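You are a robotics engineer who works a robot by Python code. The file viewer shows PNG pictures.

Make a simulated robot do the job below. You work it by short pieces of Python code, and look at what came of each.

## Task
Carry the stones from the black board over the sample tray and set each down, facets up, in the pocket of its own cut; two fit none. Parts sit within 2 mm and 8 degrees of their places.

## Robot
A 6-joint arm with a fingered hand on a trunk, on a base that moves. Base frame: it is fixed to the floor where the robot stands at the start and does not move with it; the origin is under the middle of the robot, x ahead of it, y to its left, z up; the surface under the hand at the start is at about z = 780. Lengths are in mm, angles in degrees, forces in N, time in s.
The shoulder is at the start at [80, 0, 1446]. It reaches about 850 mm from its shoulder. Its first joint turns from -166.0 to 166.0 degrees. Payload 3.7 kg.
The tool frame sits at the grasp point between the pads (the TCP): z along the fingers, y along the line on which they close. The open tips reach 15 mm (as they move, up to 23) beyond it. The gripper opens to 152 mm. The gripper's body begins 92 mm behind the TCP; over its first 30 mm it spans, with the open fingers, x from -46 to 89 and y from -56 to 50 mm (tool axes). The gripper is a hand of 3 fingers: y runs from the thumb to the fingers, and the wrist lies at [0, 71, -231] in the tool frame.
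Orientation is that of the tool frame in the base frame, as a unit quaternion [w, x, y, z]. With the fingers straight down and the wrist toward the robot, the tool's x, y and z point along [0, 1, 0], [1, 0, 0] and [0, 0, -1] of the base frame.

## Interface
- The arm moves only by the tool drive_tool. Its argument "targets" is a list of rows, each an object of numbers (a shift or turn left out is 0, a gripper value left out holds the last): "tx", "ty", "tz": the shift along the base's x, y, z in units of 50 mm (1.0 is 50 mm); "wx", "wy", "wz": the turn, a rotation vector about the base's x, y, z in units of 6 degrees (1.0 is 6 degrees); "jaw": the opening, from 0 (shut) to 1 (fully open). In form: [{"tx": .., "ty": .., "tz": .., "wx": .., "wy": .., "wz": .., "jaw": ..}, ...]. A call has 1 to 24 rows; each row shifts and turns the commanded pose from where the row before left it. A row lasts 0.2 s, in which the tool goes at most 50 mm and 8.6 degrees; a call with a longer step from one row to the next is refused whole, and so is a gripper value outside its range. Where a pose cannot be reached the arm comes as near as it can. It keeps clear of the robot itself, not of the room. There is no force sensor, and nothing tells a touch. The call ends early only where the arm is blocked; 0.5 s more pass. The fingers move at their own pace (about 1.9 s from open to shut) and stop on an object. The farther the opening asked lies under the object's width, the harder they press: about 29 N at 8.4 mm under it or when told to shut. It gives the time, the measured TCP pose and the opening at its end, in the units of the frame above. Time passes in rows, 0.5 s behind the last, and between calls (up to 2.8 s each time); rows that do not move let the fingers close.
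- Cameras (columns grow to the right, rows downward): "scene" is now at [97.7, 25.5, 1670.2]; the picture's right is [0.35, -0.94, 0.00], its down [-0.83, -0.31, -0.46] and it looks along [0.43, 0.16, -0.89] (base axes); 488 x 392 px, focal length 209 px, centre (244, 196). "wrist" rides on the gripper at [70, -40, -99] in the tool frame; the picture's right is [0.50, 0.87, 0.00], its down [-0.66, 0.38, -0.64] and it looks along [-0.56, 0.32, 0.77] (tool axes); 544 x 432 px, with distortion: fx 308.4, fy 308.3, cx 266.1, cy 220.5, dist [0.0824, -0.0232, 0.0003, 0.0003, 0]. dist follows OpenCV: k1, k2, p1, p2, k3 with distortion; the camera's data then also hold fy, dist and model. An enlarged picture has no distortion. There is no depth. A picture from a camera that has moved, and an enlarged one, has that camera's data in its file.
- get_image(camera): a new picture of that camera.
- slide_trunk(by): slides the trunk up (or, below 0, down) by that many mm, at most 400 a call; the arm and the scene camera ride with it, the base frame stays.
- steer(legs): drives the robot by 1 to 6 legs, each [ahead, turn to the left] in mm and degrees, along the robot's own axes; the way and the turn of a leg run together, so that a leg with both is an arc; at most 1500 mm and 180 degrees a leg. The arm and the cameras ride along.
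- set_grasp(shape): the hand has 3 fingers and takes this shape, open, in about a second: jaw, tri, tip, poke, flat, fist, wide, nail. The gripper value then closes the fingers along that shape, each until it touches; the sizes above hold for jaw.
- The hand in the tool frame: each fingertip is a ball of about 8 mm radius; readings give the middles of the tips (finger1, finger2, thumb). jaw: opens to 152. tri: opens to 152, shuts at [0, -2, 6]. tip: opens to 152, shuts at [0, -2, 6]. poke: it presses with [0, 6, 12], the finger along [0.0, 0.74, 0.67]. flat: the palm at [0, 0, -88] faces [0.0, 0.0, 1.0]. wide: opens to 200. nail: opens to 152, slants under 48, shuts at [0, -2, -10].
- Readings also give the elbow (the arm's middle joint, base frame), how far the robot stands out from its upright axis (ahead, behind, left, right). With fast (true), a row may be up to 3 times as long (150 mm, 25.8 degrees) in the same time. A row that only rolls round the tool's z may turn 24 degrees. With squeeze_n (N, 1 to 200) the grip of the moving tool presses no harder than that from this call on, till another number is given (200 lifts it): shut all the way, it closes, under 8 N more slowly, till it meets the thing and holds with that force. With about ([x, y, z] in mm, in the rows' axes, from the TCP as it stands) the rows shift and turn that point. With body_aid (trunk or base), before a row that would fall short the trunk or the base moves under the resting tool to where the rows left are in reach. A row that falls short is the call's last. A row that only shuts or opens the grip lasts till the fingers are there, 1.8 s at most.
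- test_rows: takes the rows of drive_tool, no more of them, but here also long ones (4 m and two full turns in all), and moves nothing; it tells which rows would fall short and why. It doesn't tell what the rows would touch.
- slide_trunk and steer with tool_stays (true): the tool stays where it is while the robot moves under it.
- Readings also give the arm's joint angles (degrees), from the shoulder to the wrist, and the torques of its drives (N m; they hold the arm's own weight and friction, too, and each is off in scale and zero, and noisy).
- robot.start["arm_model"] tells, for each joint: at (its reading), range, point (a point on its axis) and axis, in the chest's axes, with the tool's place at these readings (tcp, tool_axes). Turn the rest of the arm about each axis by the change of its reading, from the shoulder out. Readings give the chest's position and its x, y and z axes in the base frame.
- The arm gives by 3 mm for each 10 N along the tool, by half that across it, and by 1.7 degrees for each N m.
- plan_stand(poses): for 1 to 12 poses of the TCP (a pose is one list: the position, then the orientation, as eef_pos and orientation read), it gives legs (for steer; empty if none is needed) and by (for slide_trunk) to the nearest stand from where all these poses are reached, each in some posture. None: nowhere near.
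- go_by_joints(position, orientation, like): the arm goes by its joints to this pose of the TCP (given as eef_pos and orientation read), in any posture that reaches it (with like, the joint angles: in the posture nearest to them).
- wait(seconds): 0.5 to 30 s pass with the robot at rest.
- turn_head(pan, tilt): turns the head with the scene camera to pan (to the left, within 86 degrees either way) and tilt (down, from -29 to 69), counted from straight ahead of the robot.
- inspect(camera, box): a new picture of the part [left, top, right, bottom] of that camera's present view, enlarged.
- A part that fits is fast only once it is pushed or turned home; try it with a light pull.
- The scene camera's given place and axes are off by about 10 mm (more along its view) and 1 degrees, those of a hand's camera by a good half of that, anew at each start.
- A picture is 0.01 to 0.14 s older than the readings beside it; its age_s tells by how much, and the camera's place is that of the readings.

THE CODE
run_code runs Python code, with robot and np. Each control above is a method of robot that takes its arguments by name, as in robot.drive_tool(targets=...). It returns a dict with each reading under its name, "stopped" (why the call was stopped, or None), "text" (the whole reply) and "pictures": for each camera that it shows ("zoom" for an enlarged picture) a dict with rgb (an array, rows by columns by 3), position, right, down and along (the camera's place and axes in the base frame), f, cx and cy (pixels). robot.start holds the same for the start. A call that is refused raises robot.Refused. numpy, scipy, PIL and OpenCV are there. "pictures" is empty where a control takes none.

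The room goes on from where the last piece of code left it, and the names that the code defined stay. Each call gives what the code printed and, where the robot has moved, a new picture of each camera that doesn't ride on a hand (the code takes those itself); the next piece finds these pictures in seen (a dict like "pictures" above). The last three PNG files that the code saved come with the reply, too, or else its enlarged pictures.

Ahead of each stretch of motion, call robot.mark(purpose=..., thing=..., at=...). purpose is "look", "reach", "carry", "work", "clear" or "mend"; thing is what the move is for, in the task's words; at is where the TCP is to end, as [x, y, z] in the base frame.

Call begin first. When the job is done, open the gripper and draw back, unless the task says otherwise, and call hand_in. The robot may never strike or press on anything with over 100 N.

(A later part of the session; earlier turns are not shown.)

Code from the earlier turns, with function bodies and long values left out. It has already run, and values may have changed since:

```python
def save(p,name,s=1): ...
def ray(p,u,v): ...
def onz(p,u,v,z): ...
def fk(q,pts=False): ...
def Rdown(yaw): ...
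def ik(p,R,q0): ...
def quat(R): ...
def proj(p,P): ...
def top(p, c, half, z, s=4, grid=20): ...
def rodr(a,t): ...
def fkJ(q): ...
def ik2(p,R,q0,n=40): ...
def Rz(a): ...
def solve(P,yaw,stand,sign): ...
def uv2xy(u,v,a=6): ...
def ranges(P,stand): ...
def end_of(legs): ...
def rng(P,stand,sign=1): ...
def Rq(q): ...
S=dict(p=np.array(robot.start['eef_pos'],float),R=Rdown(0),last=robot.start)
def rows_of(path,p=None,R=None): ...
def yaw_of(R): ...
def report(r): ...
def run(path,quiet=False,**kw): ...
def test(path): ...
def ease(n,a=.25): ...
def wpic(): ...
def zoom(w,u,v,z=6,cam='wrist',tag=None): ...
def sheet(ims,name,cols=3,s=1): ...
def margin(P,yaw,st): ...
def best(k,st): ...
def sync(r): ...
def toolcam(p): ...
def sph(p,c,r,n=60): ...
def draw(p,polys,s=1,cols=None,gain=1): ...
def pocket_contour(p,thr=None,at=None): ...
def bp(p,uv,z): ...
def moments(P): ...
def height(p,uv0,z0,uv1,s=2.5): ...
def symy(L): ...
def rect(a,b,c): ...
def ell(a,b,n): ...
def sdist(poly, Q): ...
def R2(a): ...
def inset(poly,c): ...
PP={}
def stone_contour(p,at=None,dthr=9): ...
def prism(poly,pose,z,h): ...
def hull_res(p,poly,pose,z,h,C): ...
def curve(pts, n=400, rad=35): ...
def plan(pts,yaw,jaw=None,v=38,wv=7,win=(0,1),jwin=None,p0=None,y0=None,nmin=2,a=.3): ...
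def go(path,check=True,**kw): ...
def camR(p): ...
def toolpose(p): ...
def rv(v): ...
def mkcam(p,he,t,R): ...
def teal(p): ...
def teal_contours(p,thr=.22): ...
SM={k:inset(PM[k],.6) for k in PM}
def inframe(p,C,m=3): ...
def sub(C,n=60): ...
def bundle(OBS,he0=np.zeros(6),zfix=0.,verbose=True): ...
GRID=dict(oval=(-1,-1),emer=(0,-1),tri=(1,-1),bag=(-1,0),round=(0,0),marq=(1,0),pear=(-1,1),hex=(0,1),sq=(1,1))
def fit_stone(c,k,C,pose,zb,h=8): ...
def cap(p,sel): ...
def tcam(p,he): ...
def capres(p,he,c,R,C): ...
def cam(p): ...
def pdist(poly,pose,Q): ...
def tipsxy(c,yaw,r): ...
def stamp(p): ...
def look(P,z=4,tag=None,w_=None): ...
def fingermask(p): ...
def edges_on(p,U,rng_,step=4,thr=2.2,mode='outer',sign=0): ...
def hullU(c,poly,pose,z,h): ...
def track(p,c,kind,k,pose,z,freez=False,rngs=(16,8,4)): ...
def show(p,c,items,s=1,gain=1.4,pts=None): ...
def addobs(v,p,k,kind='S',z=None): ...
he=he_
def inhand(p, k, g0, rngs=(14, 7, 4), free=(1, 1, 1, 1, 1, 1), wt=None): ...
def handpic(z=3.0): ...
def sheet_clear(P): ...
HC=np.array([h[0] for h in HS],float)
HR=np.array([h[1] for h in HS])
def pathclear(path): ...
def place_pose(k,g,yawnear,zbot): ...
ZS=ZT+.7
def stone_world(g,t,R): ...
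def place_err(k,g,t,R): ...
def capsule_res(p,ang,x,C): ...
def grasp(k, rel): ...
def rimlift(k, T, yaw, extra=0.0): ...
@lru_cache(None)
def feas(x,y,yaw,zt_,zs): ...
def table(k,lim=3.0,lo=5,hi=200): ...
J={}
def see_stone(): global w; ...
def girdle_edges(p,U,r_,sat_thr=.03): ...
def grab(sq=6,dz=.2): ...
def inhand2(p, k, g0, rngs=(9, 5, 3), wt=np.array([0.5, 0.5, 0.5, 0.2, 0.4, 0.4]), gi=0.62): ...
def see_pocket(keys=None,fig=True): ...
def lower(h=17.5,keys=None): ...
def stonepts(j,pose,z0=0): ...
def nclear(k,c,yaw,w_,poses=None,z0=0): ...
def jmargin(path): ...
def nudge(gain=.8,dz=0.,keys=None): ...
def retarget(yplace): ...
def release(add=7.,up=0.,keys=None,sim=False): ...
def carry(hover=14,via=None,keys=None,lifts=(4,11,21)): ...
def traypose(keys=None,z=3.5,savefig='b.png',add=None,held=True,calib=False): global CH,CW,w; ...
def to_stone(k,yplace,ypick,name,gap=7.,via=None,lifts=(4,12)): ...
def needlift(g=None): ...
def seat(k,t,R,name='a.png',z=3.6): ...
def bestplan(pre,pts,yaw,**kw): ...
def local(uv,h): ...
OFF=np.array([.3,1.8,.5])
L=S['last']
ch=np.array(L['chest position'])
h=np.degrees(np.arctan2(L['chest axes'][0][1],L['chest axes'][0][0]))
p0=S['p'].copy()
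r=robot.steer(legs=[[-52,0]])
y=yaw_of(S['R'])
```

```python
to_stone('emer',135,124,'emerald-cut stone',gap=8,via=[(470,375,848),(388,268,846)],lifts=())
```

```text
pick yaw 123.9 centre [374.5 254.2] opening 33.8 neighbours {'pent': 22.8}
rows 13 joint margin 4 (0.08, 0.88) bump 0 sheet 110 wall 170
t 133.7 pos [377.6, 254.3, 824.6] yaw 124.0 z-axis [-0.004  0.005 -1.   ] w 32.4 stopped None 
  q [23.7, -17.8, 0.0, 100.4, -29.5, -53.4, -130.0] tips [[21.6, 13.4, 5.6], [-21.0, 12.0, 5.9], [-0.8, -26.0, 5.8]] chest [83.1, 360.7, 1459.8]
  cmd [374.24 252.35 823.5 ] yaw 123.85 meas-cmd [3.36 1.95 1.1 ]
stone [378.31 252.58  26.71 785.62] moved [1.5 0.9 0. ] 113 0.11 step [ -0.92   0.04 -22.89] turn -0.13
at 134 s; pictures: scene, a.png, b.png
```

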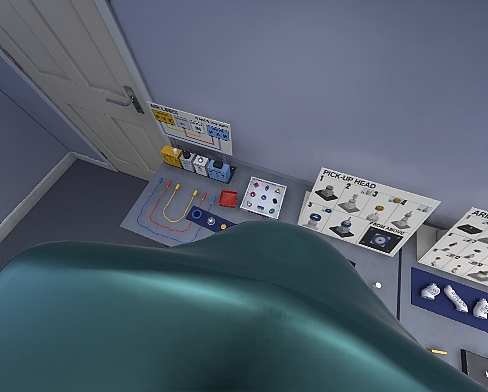

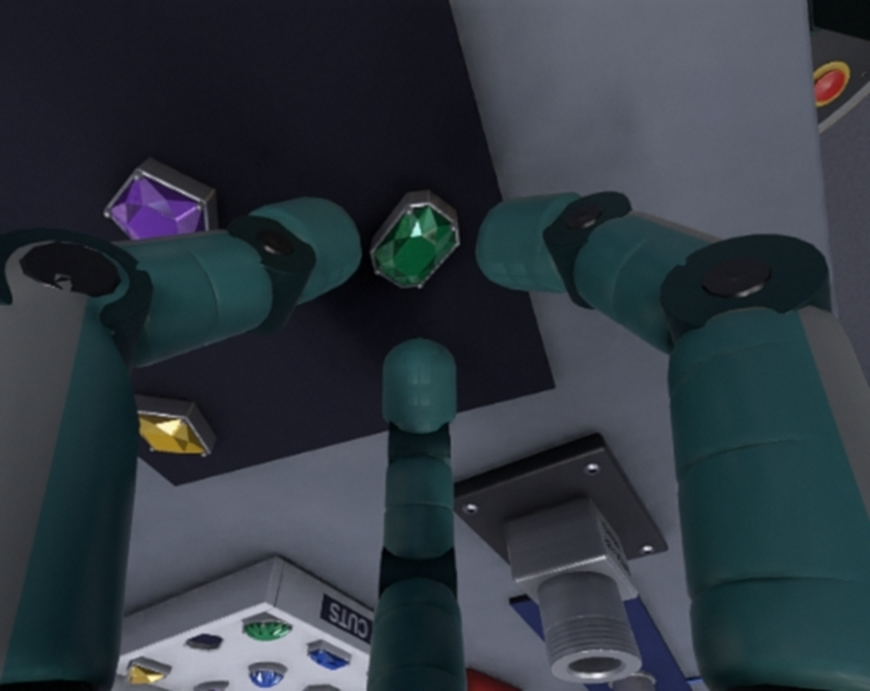

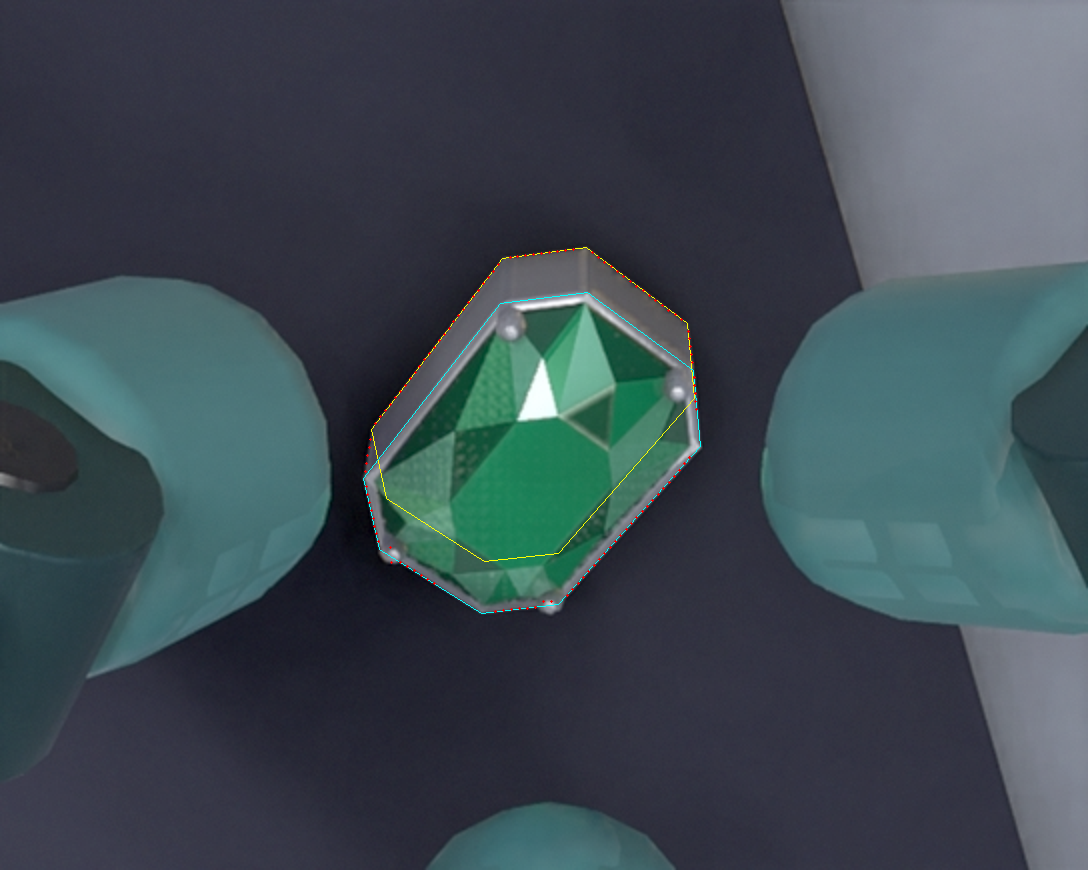

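```python
J['d'][:2]*=.8; grab(dz=-.2); needlift()
OFF=np.array(S['last']['eef_pos'])-S['p'];print(OFF)
```

```text
t 136.0 pos [375.2, 255.3, 800.1] yaw 124.0 z-axis [-0.004  0.005 -1.   ] w 21.1 stopped None 
  q [23.8, -16.8, 0.0, 94.4, -31.5, -49.0, -126.9] tips [[16.0, 8.8, 5.8], [-14.9, 8.6, 5.4], [0.0, -17.6, 6.2]] chest [83.5, 360.5, 1459.8]
  cmd [373.51 252.39 800.41] yaw 123.73 meas-cmd [ 1.69  2.91 -0.31]
[-0.85, 2.33, 0.14, 3.69, -0.49, 0.31, 0.03]
planned [ -3.35  -0.49 -16.2  -97.15   0.     0.  ] 
held    [-4.000e+00  0.000e+00 -1.515e+01 -9.549e+01  6.000e-02 -2.000e-01] 80 0.06
yaw 133.3 lift needed holding 0.0, opened 0.3
[ 1.69358536  2.91427934 -0.31182414]
at 136 s; pictures: scene, a.png
```

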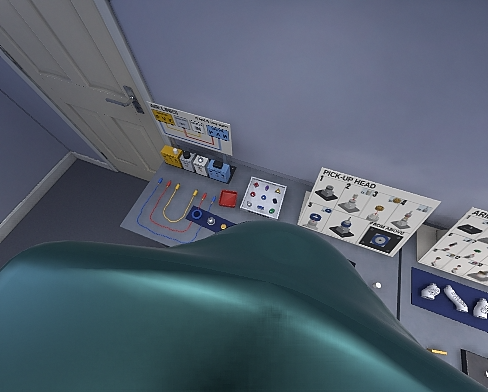

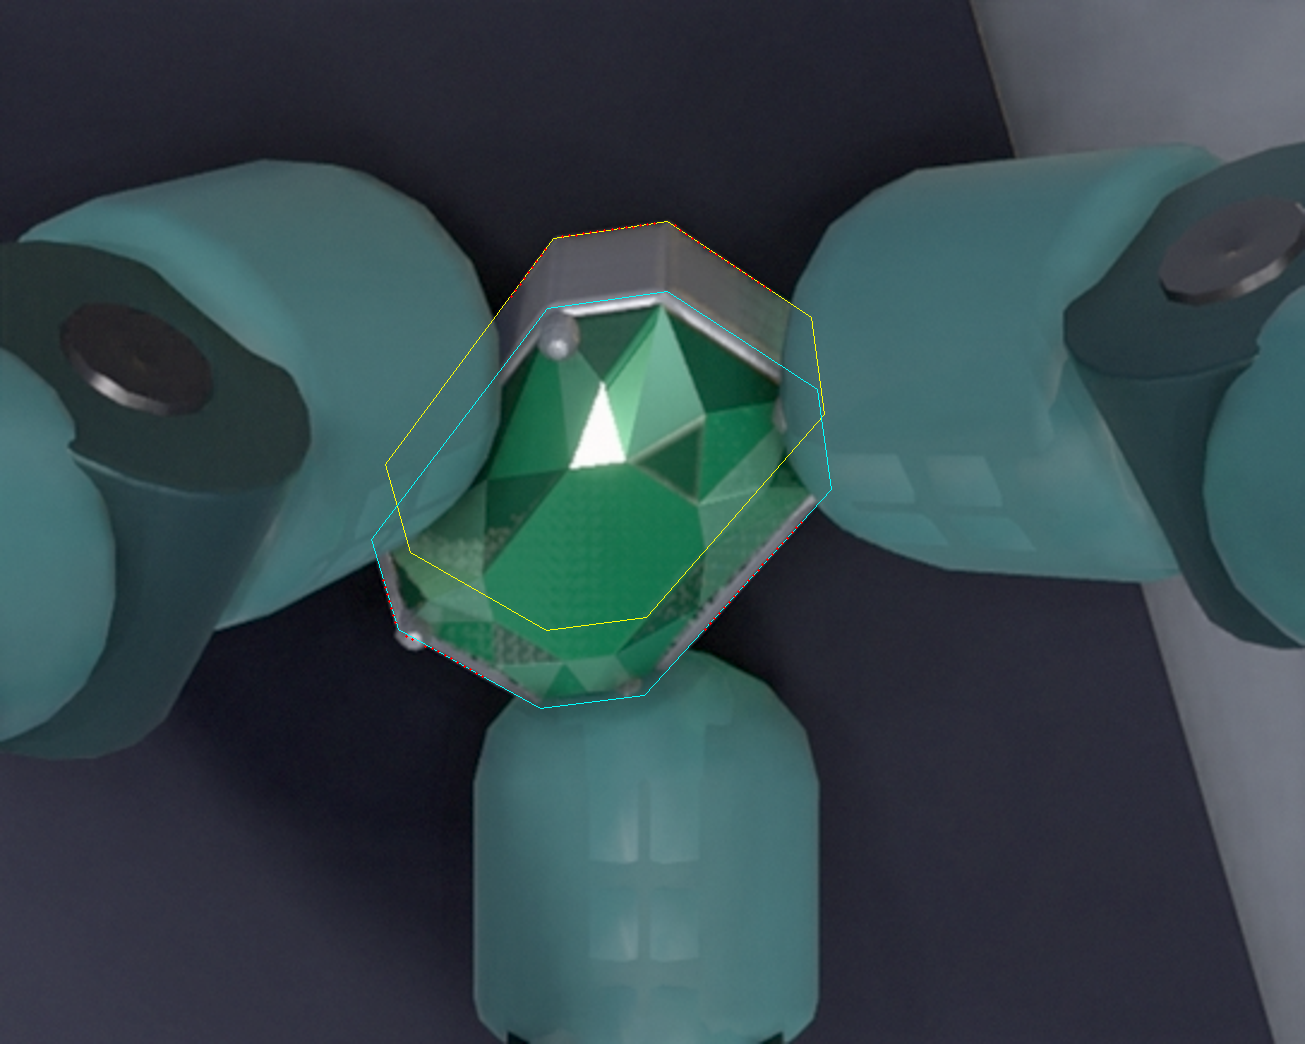

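```python
OFF=np.array([1.7,2.4,.3])
carry(hover=15,via=[np.r_[S['p'][:2]+[5,10],846],(520,370,848)])
```

```text
rows 14 joint margin 33 (0.08, 0.88) bump 0 sheet 38 wall 92
yaw 133.3
t 139.3 pos [621.7, 447.3, 825.1] yaw 133.2 z-axis [ 0.002  0.001 -1.   ] w 20.4 stopped None 
  q [-11.7, 29.4, 0.0, 40.2, -43.0, -58.2, -95.7] tips [[16.0, 8.8, 5.8], [-14.9, 8.6, 5.4], [0.0, -17.6, 6.2]] chest [83.2, 360.6, 1459.9]
  cmd [619.18 445.17 824.87] yaw 133.34 meas-cmd [2.52 2.13 0.23]
tray fit [ 0.09  0.02 -0.45 -0.   -0.   -0.02 -0.02 -0.04] {'oval': 101, 'emer': 59, 'tri': 0, 'bag': 0, 'round': 37, 'marq': 26, 'pear': 16, 'hex': 16, 'sq': 8} res 0.07
change in grip [-0.34  0.37 -0.17  0.37  1.22 -0.13] (41, 60) (43, 32)
stone-pocket: dx 1.50 dy 1.39, bottom over surface 14.53, turn needed 0.13 tilt [0.04 0.13]
stone-pocket: dx 1.46 dy 0.89, bottom over surface 14.36, turn needed -0.23 tilt [0.04 0.13]
tcp over surface 29.68
at 139 s; pictures: scene, b.png, a.png, c.png
```

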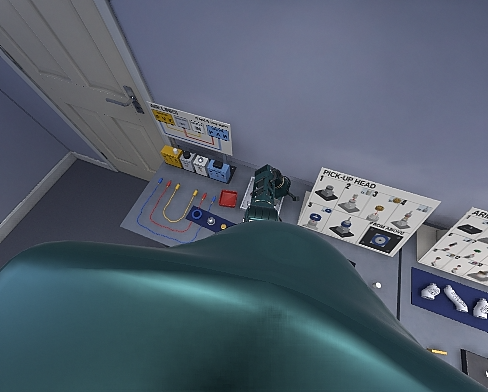

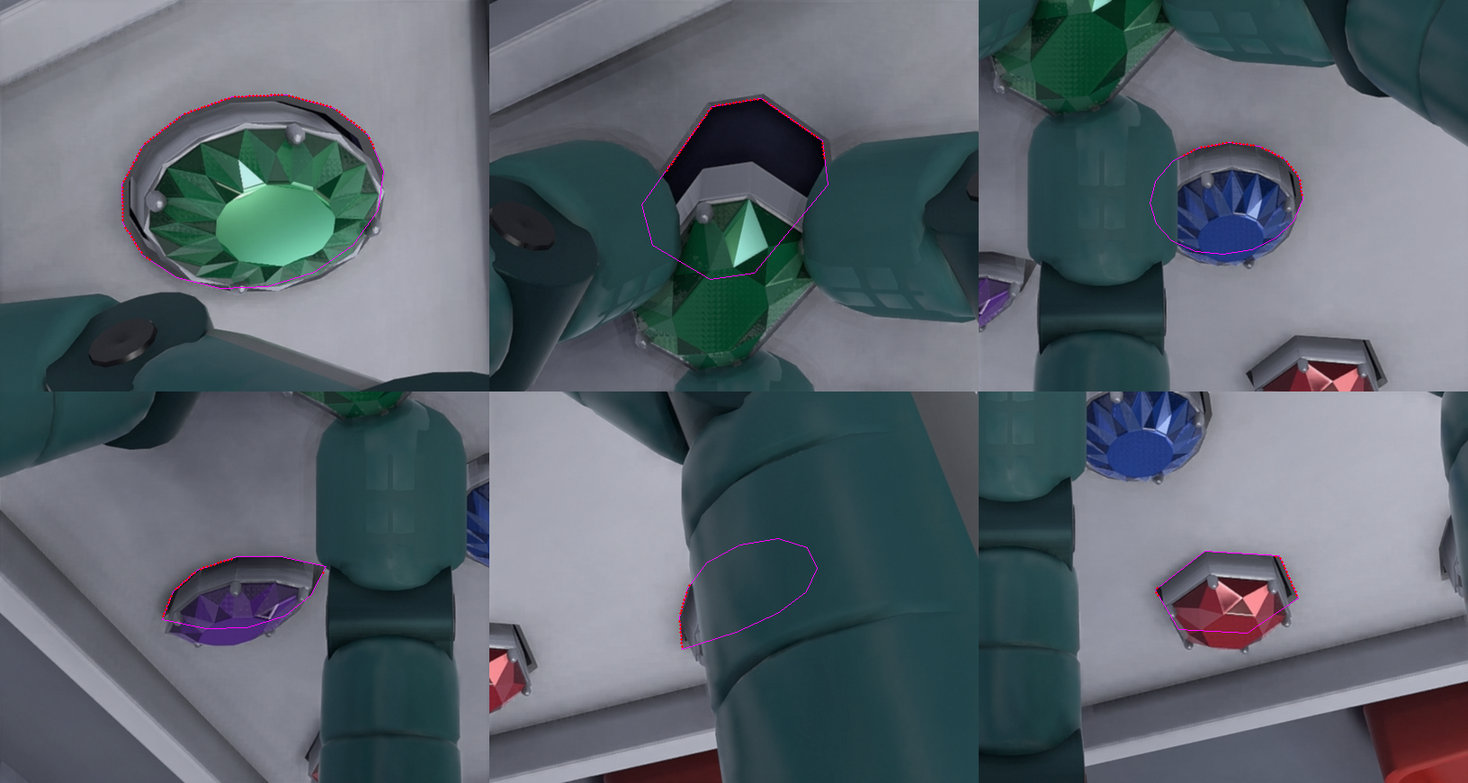

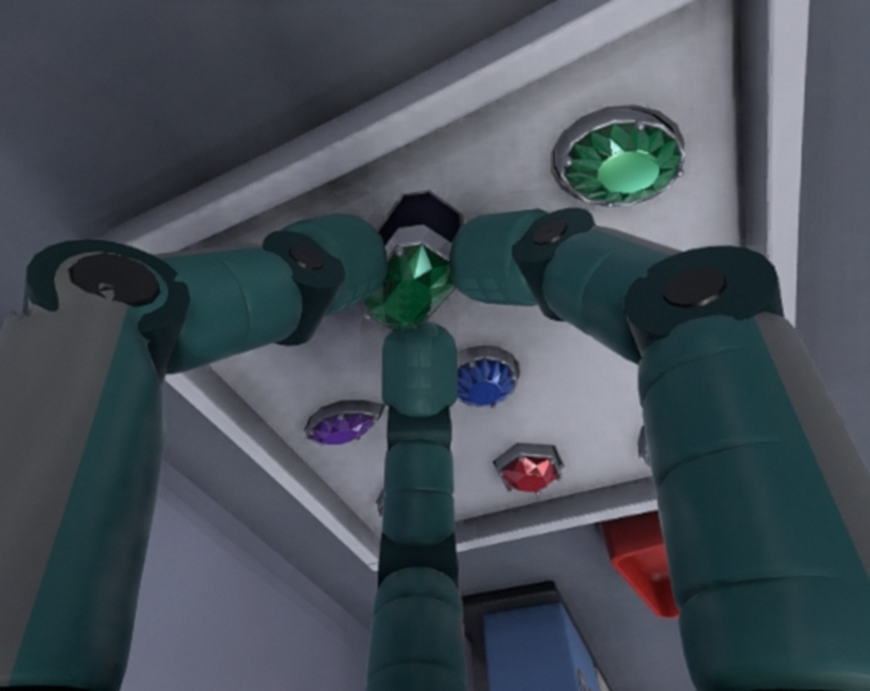

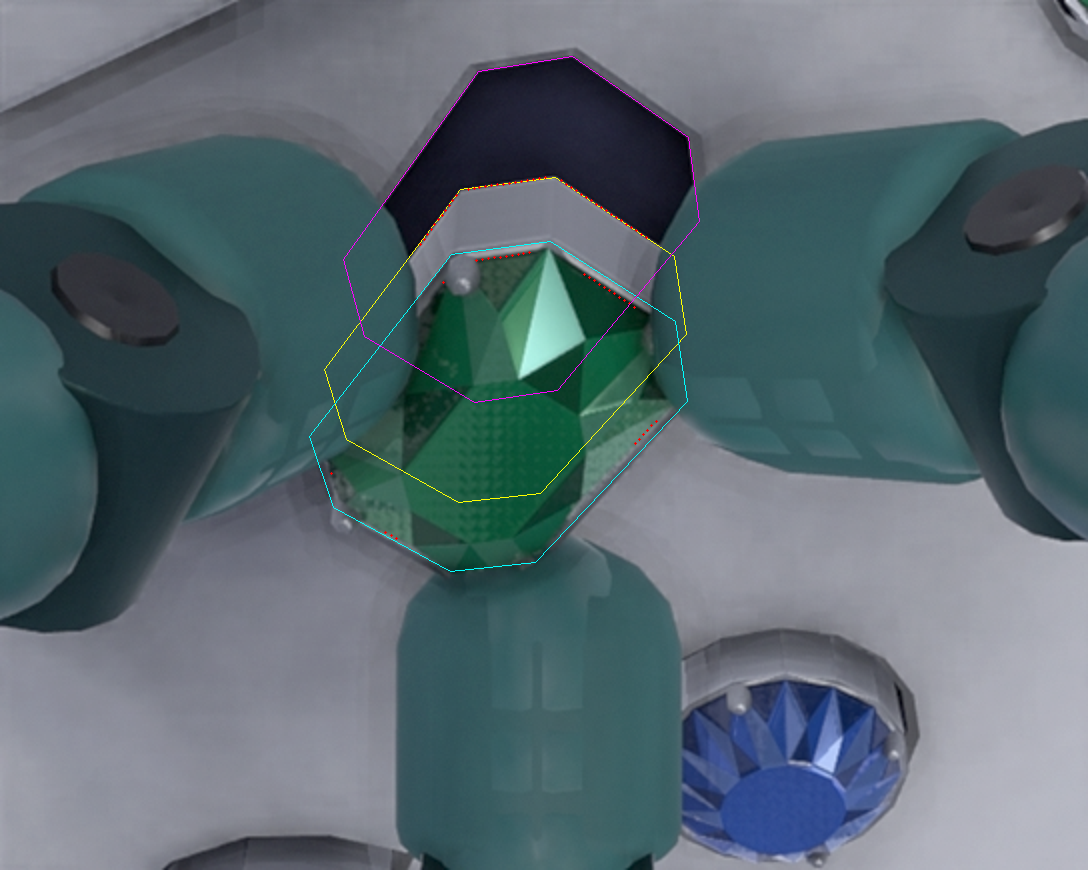

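```python
print(J['e'])
J['e']=(np.array([-1.48,-1.25])*.9,J['e'][1],0.)
lower(17.2)
```

```text
(array([-1.4627824 , -0.89044821]), np.float64(14.359438398783823), np.float64(-0.23477210157595607))
t 140.6 pos [620.6, 447.1, 813.4] yaw 133.2 z-axis [ 0.004  0.001 -1.   ] w 20.6 stopped None 
  q [-11.6, 31.1, 0.0, 34.0, -45.1, -54.8, -92.0] tips [[15.0, 8.6, 6.9], [-14.9, 8.6, 5.4], [0.0, -17.6, 6.2]] chest [83.4, 360.8, 1459.8]
  cmd [617.85 444.05 812.39] yaw 133.34 meas-cmd [2.75 3.05 1.01]
[-0.77, 11.63, 0.14, 3.76, -0.5, -0.09, -0.07]
tray fit [-0.21  0.2  -0.31 -0.02 -0.01 -0.   -0.02 -0.05] {'oval': 103, 'emer': 42, 'tri': 17, 'bag': 14, 'round': 21, 'marq': 19, 'pear': 15, 'hex': 17, 'sq': 12} res 0.06
change in grip [-0.32  0.24 -0.18  0.08 -0.45 -0.19] (41, 60) (42, 40)
stone-pocket: dx -0.21 dy 0.41, bottom over surface 2.62, turn needed 0.14 tilt [0.16 0.15]
stone-pocket: dx -0.16 dy 0.01, bottom over surface 2.44, turn needed 0.06 tilt [0.16 0.15]
tcp over surface 17.77
at 141 s; pictures: scene, c.png
```

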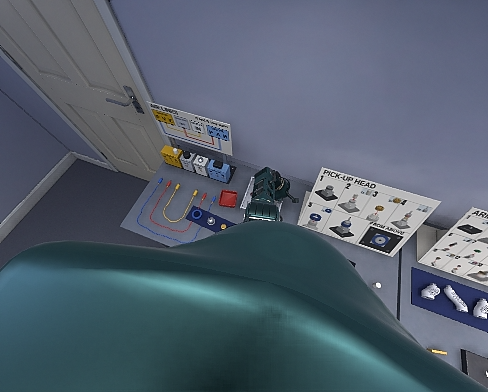

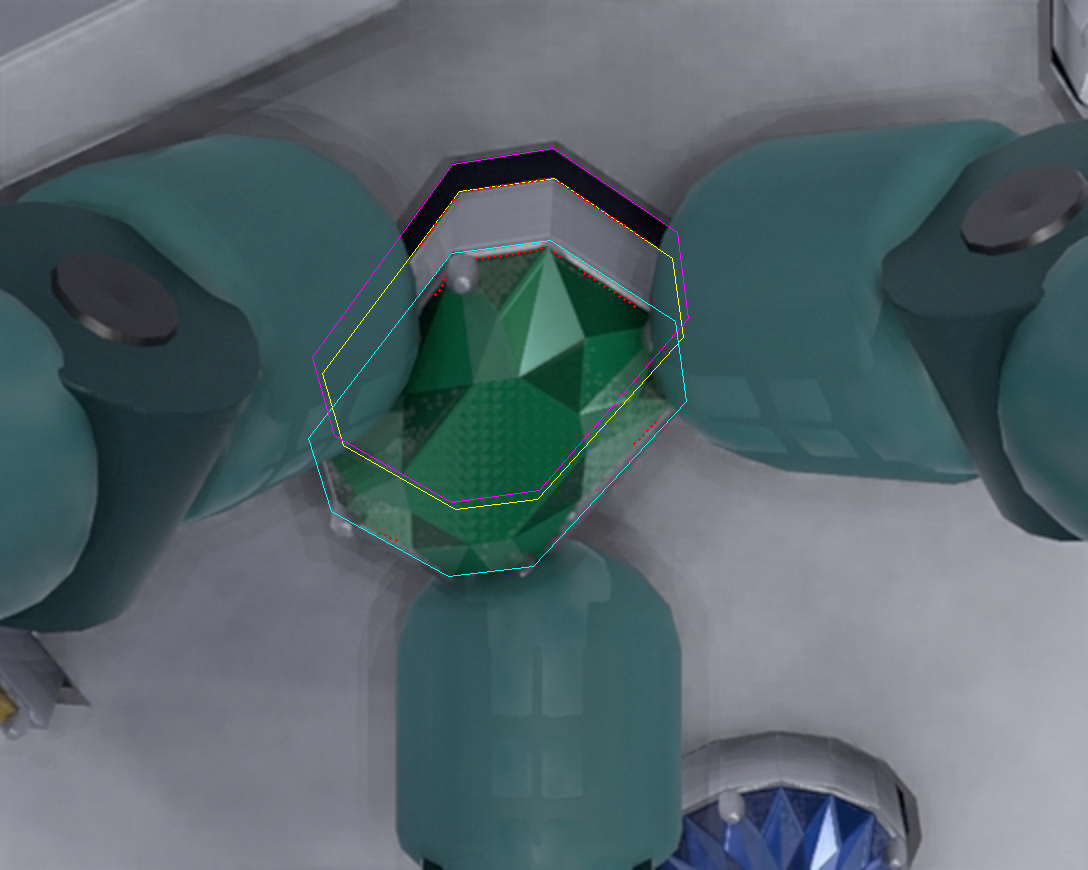

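```python
release(7,0.6,sim=False)
```

```text
t 141.9 pos [619.1, 446.5, 813.2] yaw 133.2 z-axis [ 0.002  0.001 -1.   ] w 26.8 stopped None 
  q [-11.5, 31.1, 0.0, 33.9, -45.1, -54.7, -92.0] tips [[18.9, 10.7, 6.0], [-18.7, 11.1, 5.7], [0.0, -21.8, 7.3]] chest [83.2, 360.8, 1459.9]
  cmd [617.85 444.05 812.99] yaw 133.34 meas-cmd [1.25 2.45 0.21]
[-0.54, 12.42, 0.1, 3.28, -0.54, 0.05, -0.05]
tray fit [-0.05 -0.01  0.18  0.04 -0.06 -0.   -0.01 -0.02] {'oval': 95, 'emer': 54, 'tri': 22, 'bag': 27, 'round': 22, 'marq': 19, 'pear': 16, 'hex': 17, 'sq': 12} res 0.05
tcp over surface 17.72
at 142 s; pictures: scene, a.png
```

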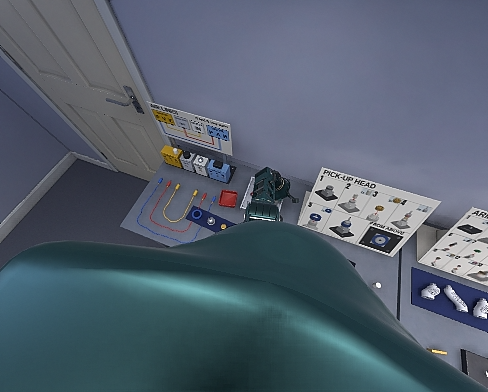

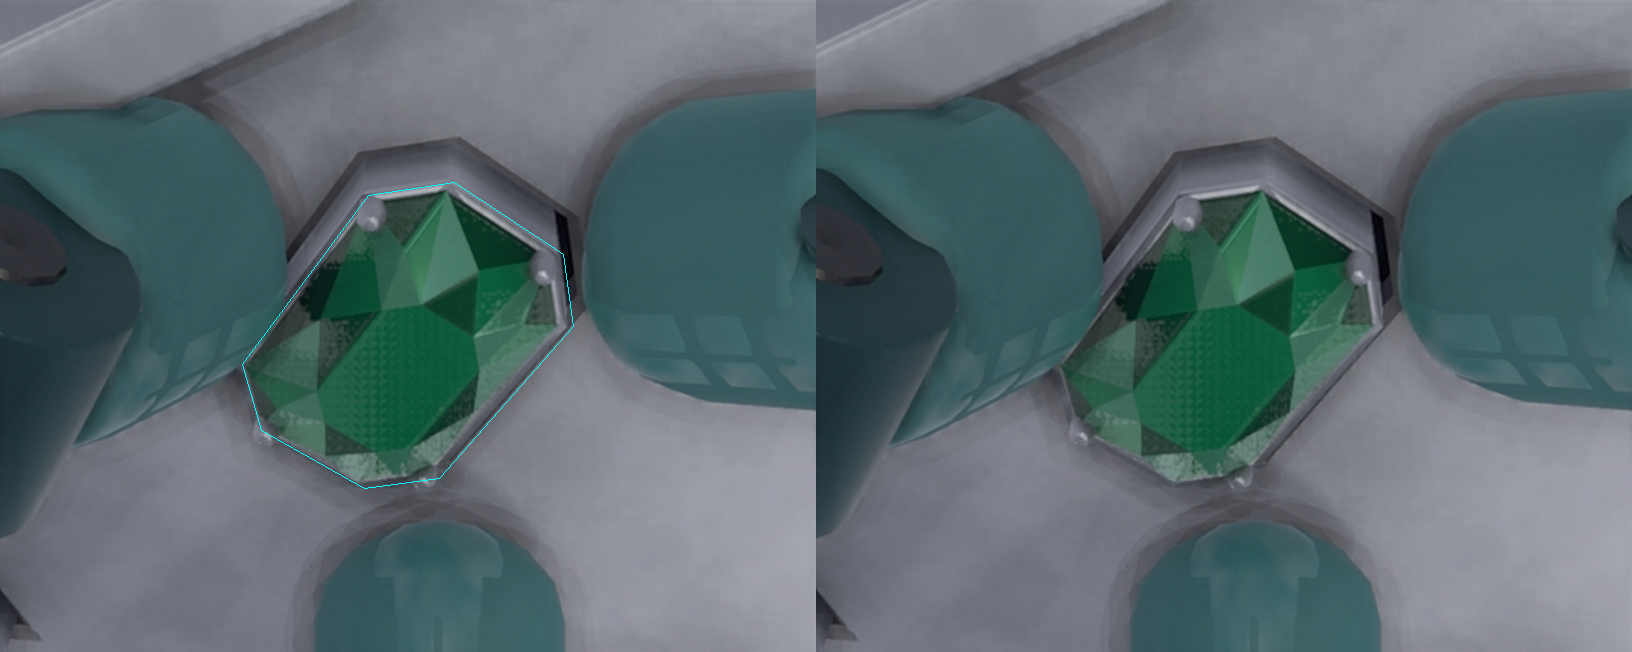

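```python
J['k']=None
print({k:PP[k].round(1) for k in PP})
for y in (133,110,90,75):
    d=Rdown(y)@np.array([-.56,.32,.77]);print(y,d.round(2),'tcp for centred view at 120 over',(PP['round'][:2]-d[:2]/-d[2]*120).round(0))
print(HC.round(0),HR)
```

```text
{'oval': array([568.2, 437. , -22.1]), 'emer': array([623.6, 444.7,  37.9]), 'tri': array([679.1, 452.3,   7.9]), 'bag': array([560.5, 492.5,  97.9]), 'round': array([616. , 500.1,   8. ]), 'marq': array([671.5, 507.8,   7.8]), 'pear': array([553.3, 548.5,  52.9]), 'hex': array([608.3, 555.6,  38. ]), 'sq': array([663.7, 563.3,  52.9])}
133 [ 0.19  0.62 -0.77] tcp for centred view at 120 over [586. 404.]
110 [ 0.42  0.49 -0.77] tcp for centred view at 120 over [551. 423.]
90 [ 0.56  0.32 -0.77] tcp for centred view at 120 over [529. 450.]
75 [ 0.62  0.16 -0.77] tcp for centred view at 120 over [519. 475.]
[[   0.    0. -115.]
 [  62.  -35. -108.]
 [   0.   25. -177.]
 [   0.   71. -231.]
 [  23.   13.    5.]
 [  36.   21.  -18.]
 [  50.   29.  -48.]
 [  39.   22.  -80.]
 [ -23.   13.    5.]
 [ -36.   21.  -18.]
 [ -50.   29.  -48.]
 [ -39.   22.  -80.]
 [  -0.  -26.    5.]
 [  -0.  -42.  -18.]
 [  -0.  -58.  -48.]
 [  -0.  -45.  -80.]] [58 26 55 65 11 14 17 17 11 14 17 17 11 14 17 17]
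at 142 s; pictures: none, as the robot has not moved
```

```python
p0=S['p'].copy();lift=[(p0+[0,0,z],S['R'],None) for z in (4,12,24)]
E=np.array([550.,425.,915.])
path=lift+plan([p0+[-8,-3,55],E],S['yaw']-8,p0=lift[-1][0],jaw=1.0,jwin=.3,v=30)
path+= [(path[-1][0],path[-1][1],None)]*2
print(len(path),jmargin(path),pathclear(path))
tips=np.array([[73,42,6],[-73,42,6],[0,-84,6],[62,36,-45],[-62,36,-45],[0,-72,-45.]])
print([round(float(sheet_clear(it[0]+tips@it[1].T).min()-17)) for it in path])
robot.mark(purpose='clear',thing='sample tray',at=[float(v) for v in E])
r=go(path)
w=stamp(wpic());save(w,'a.png',2)
```

```text
10 27.559213083805687 sheet 52 wall 93
[78, 75, 72, 66, 54, 40, 36, 40, 40, 40]
t 144.4 pos [551.2, 428.4, 915.9] yaw 125.4 z-axis [-0.008  0.006 -1.   ] w 150.4 stopped None 
  q [-12.4, 12.0, 0.0, 88.5, -37.5, -87.8, -109.8] tips [[73.0, 41.7, 7.1], [-72.9, 42.0, 5.9], [-0.7, -83.7, 6.1]] chest [83.2, 360.8, 1459.9]
  cmd [550. 425. 915.] yaw 125.34 meas-cmd [1.2 3.4 0.9]
at 144 s; pictures: scene, a.png
```

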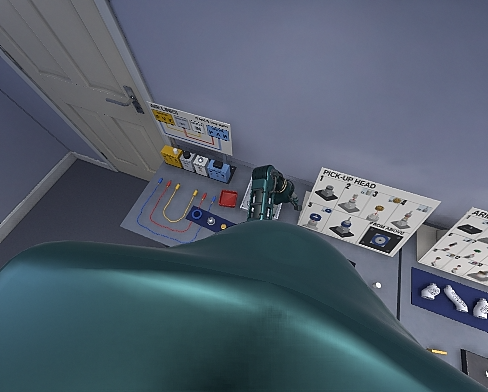

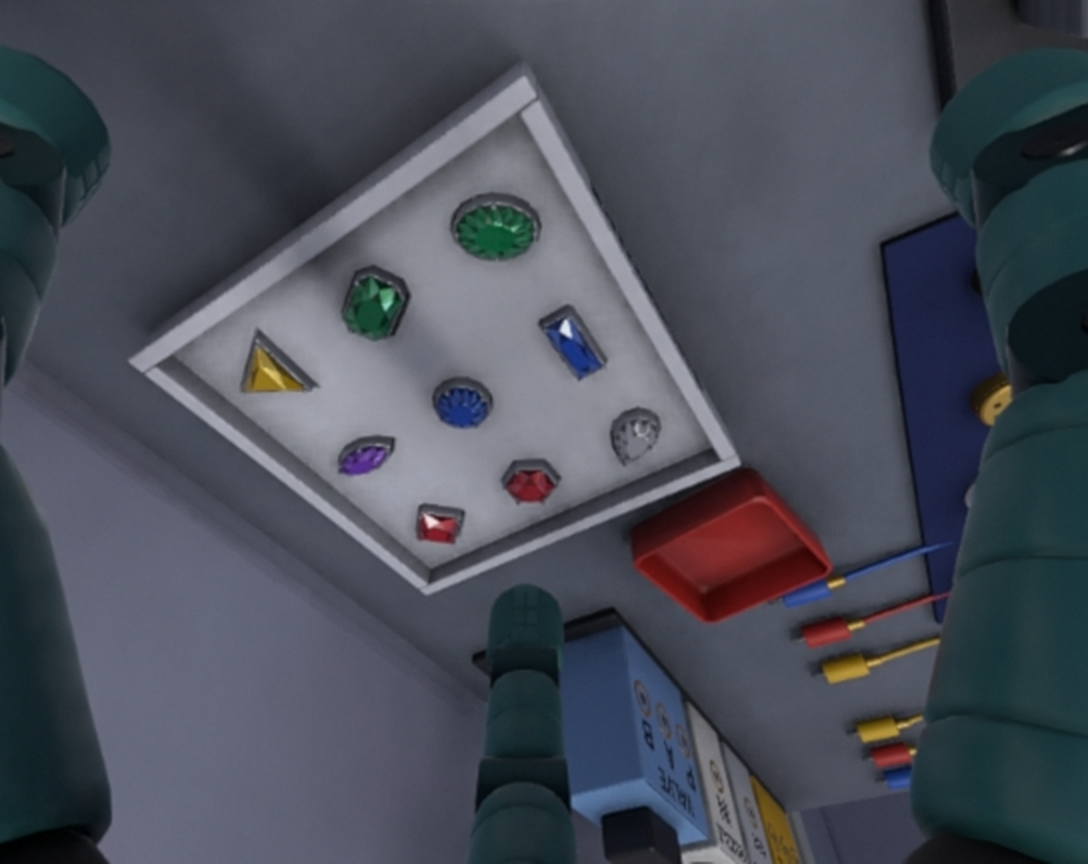

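```python
t,R=traypose(z=6,savefig=None)
ims=[];raw=[]
for k in GRID:
    u,v=proj(mkcam(w,he,t,R),np.r_[PP[k][:2],ZS+2]);p=zoom(w,u,v,7,tag='fin'+k);c=mkcam(p,he,t,R)
    b,tp=prism(SM[k],PP[k],ZS-3.7,8)
    ims.append(draw(p,[proj(c,tp)],1,[(0,255,255)],1.5));raw.append(draw(p,[],1,gain=1.5))
sheet(ims,'a.png',3,.95);sheet(raw,'b.png',3,.95)
```

```text
tray fit [ 0.58 -0.46 -0.59 -0.01 -0.01 -0.04 -0.02  0.08] {'oval': 92, 'emer': 114, 'tri': 76, 'bag': 80, 'round': 60, 'marq': 46, 'pear': 58, 'hex': 39, 'sq': 18} res 0.06
at 144 s; pictures: a.png, b.png
```

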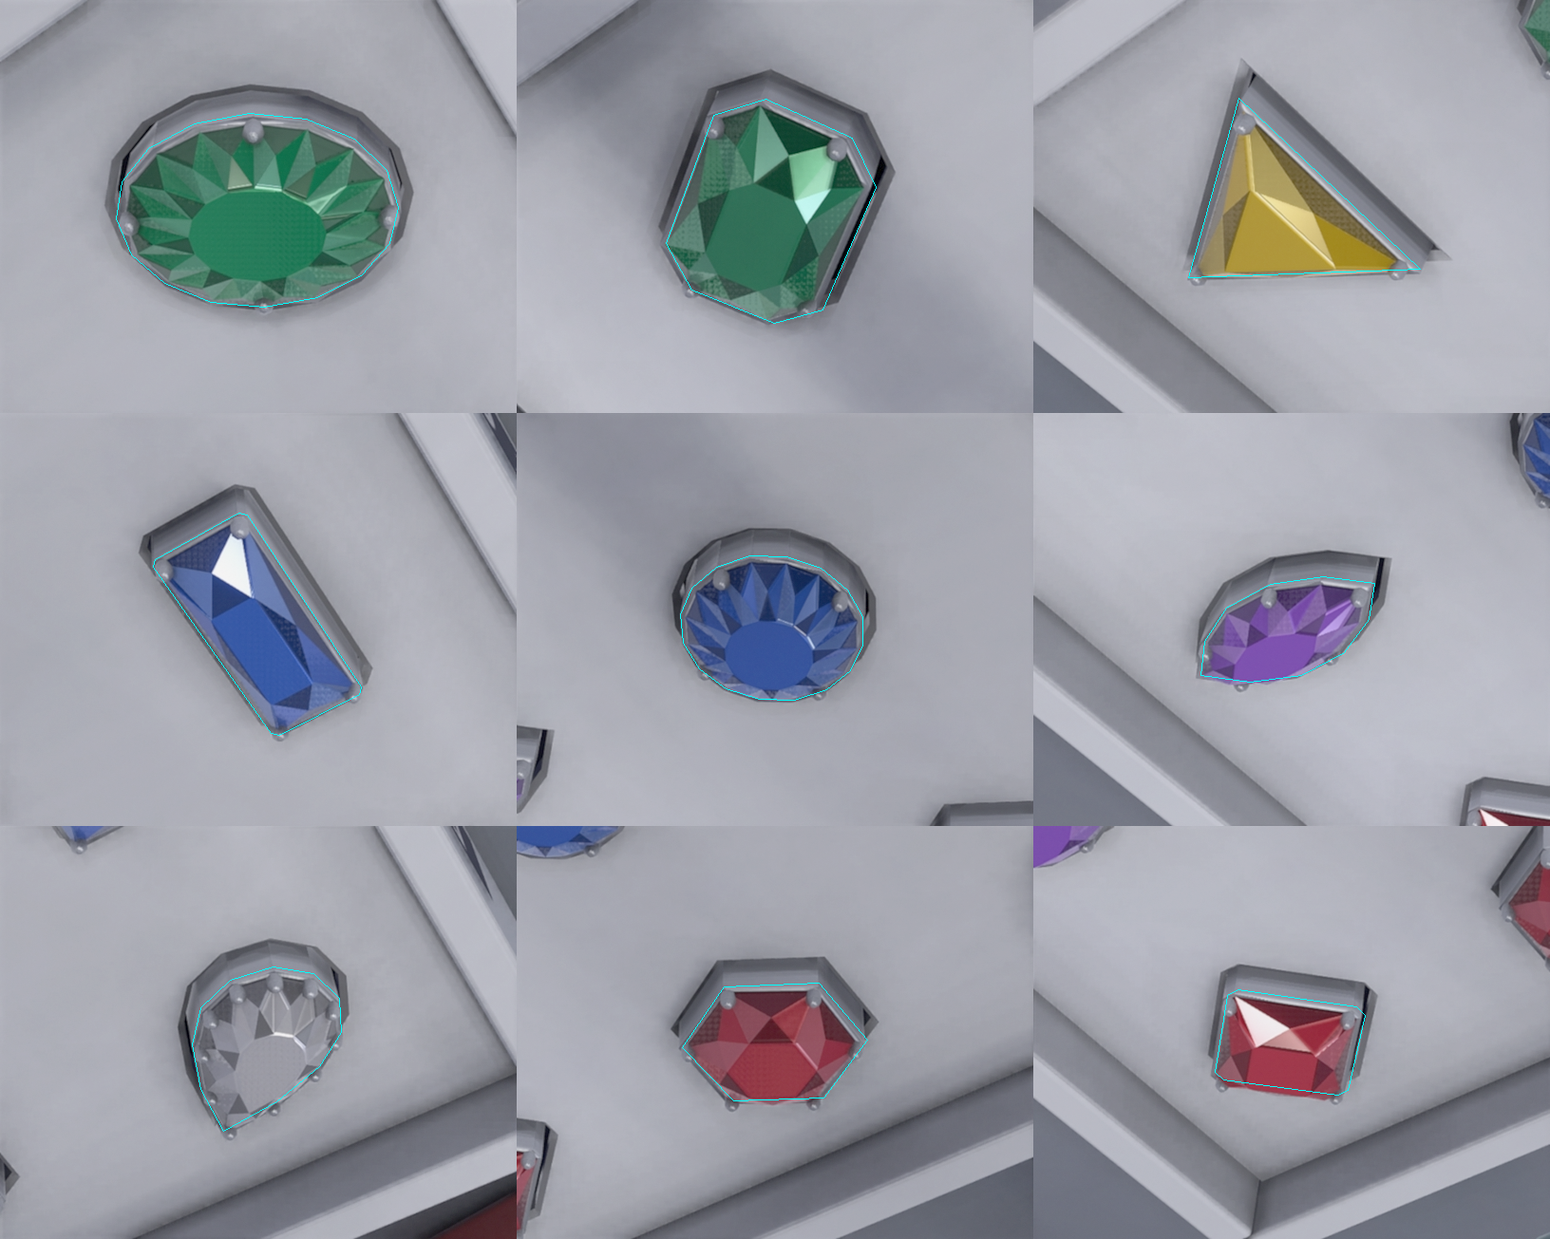

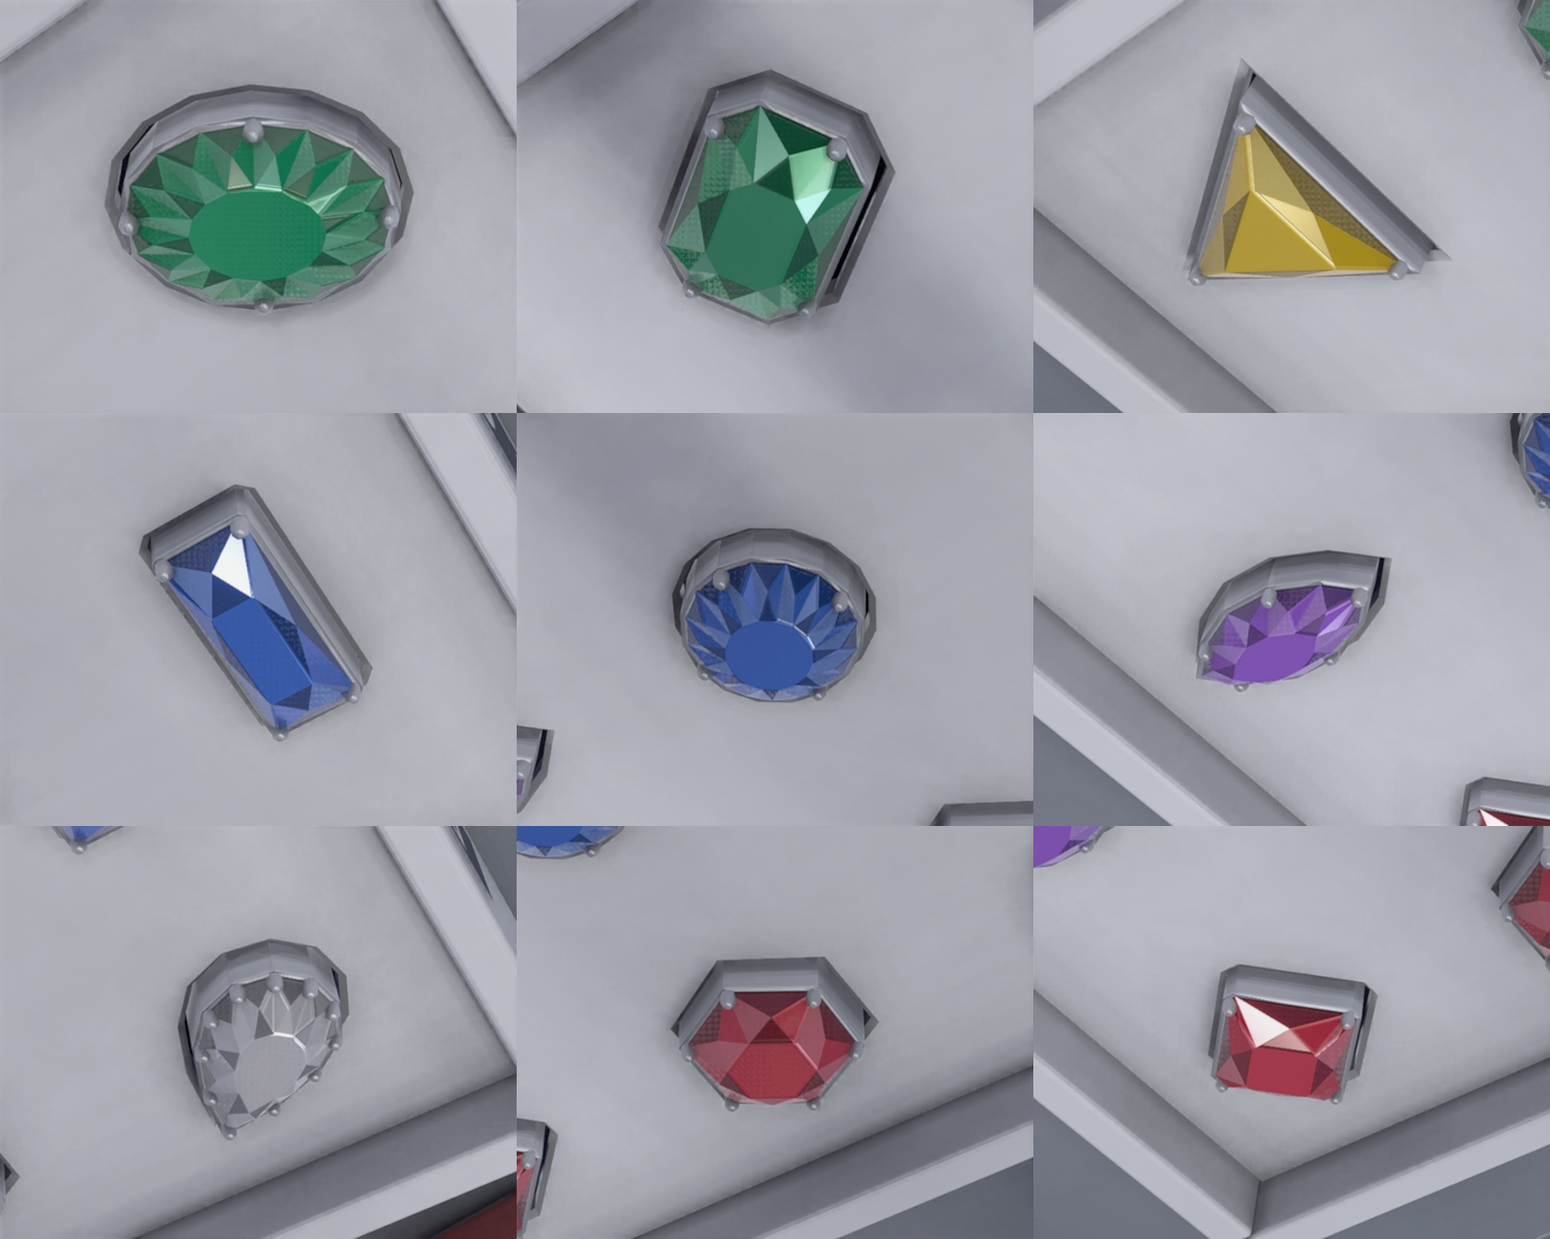

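Request:
hand_in()

```text
Handed in.
```

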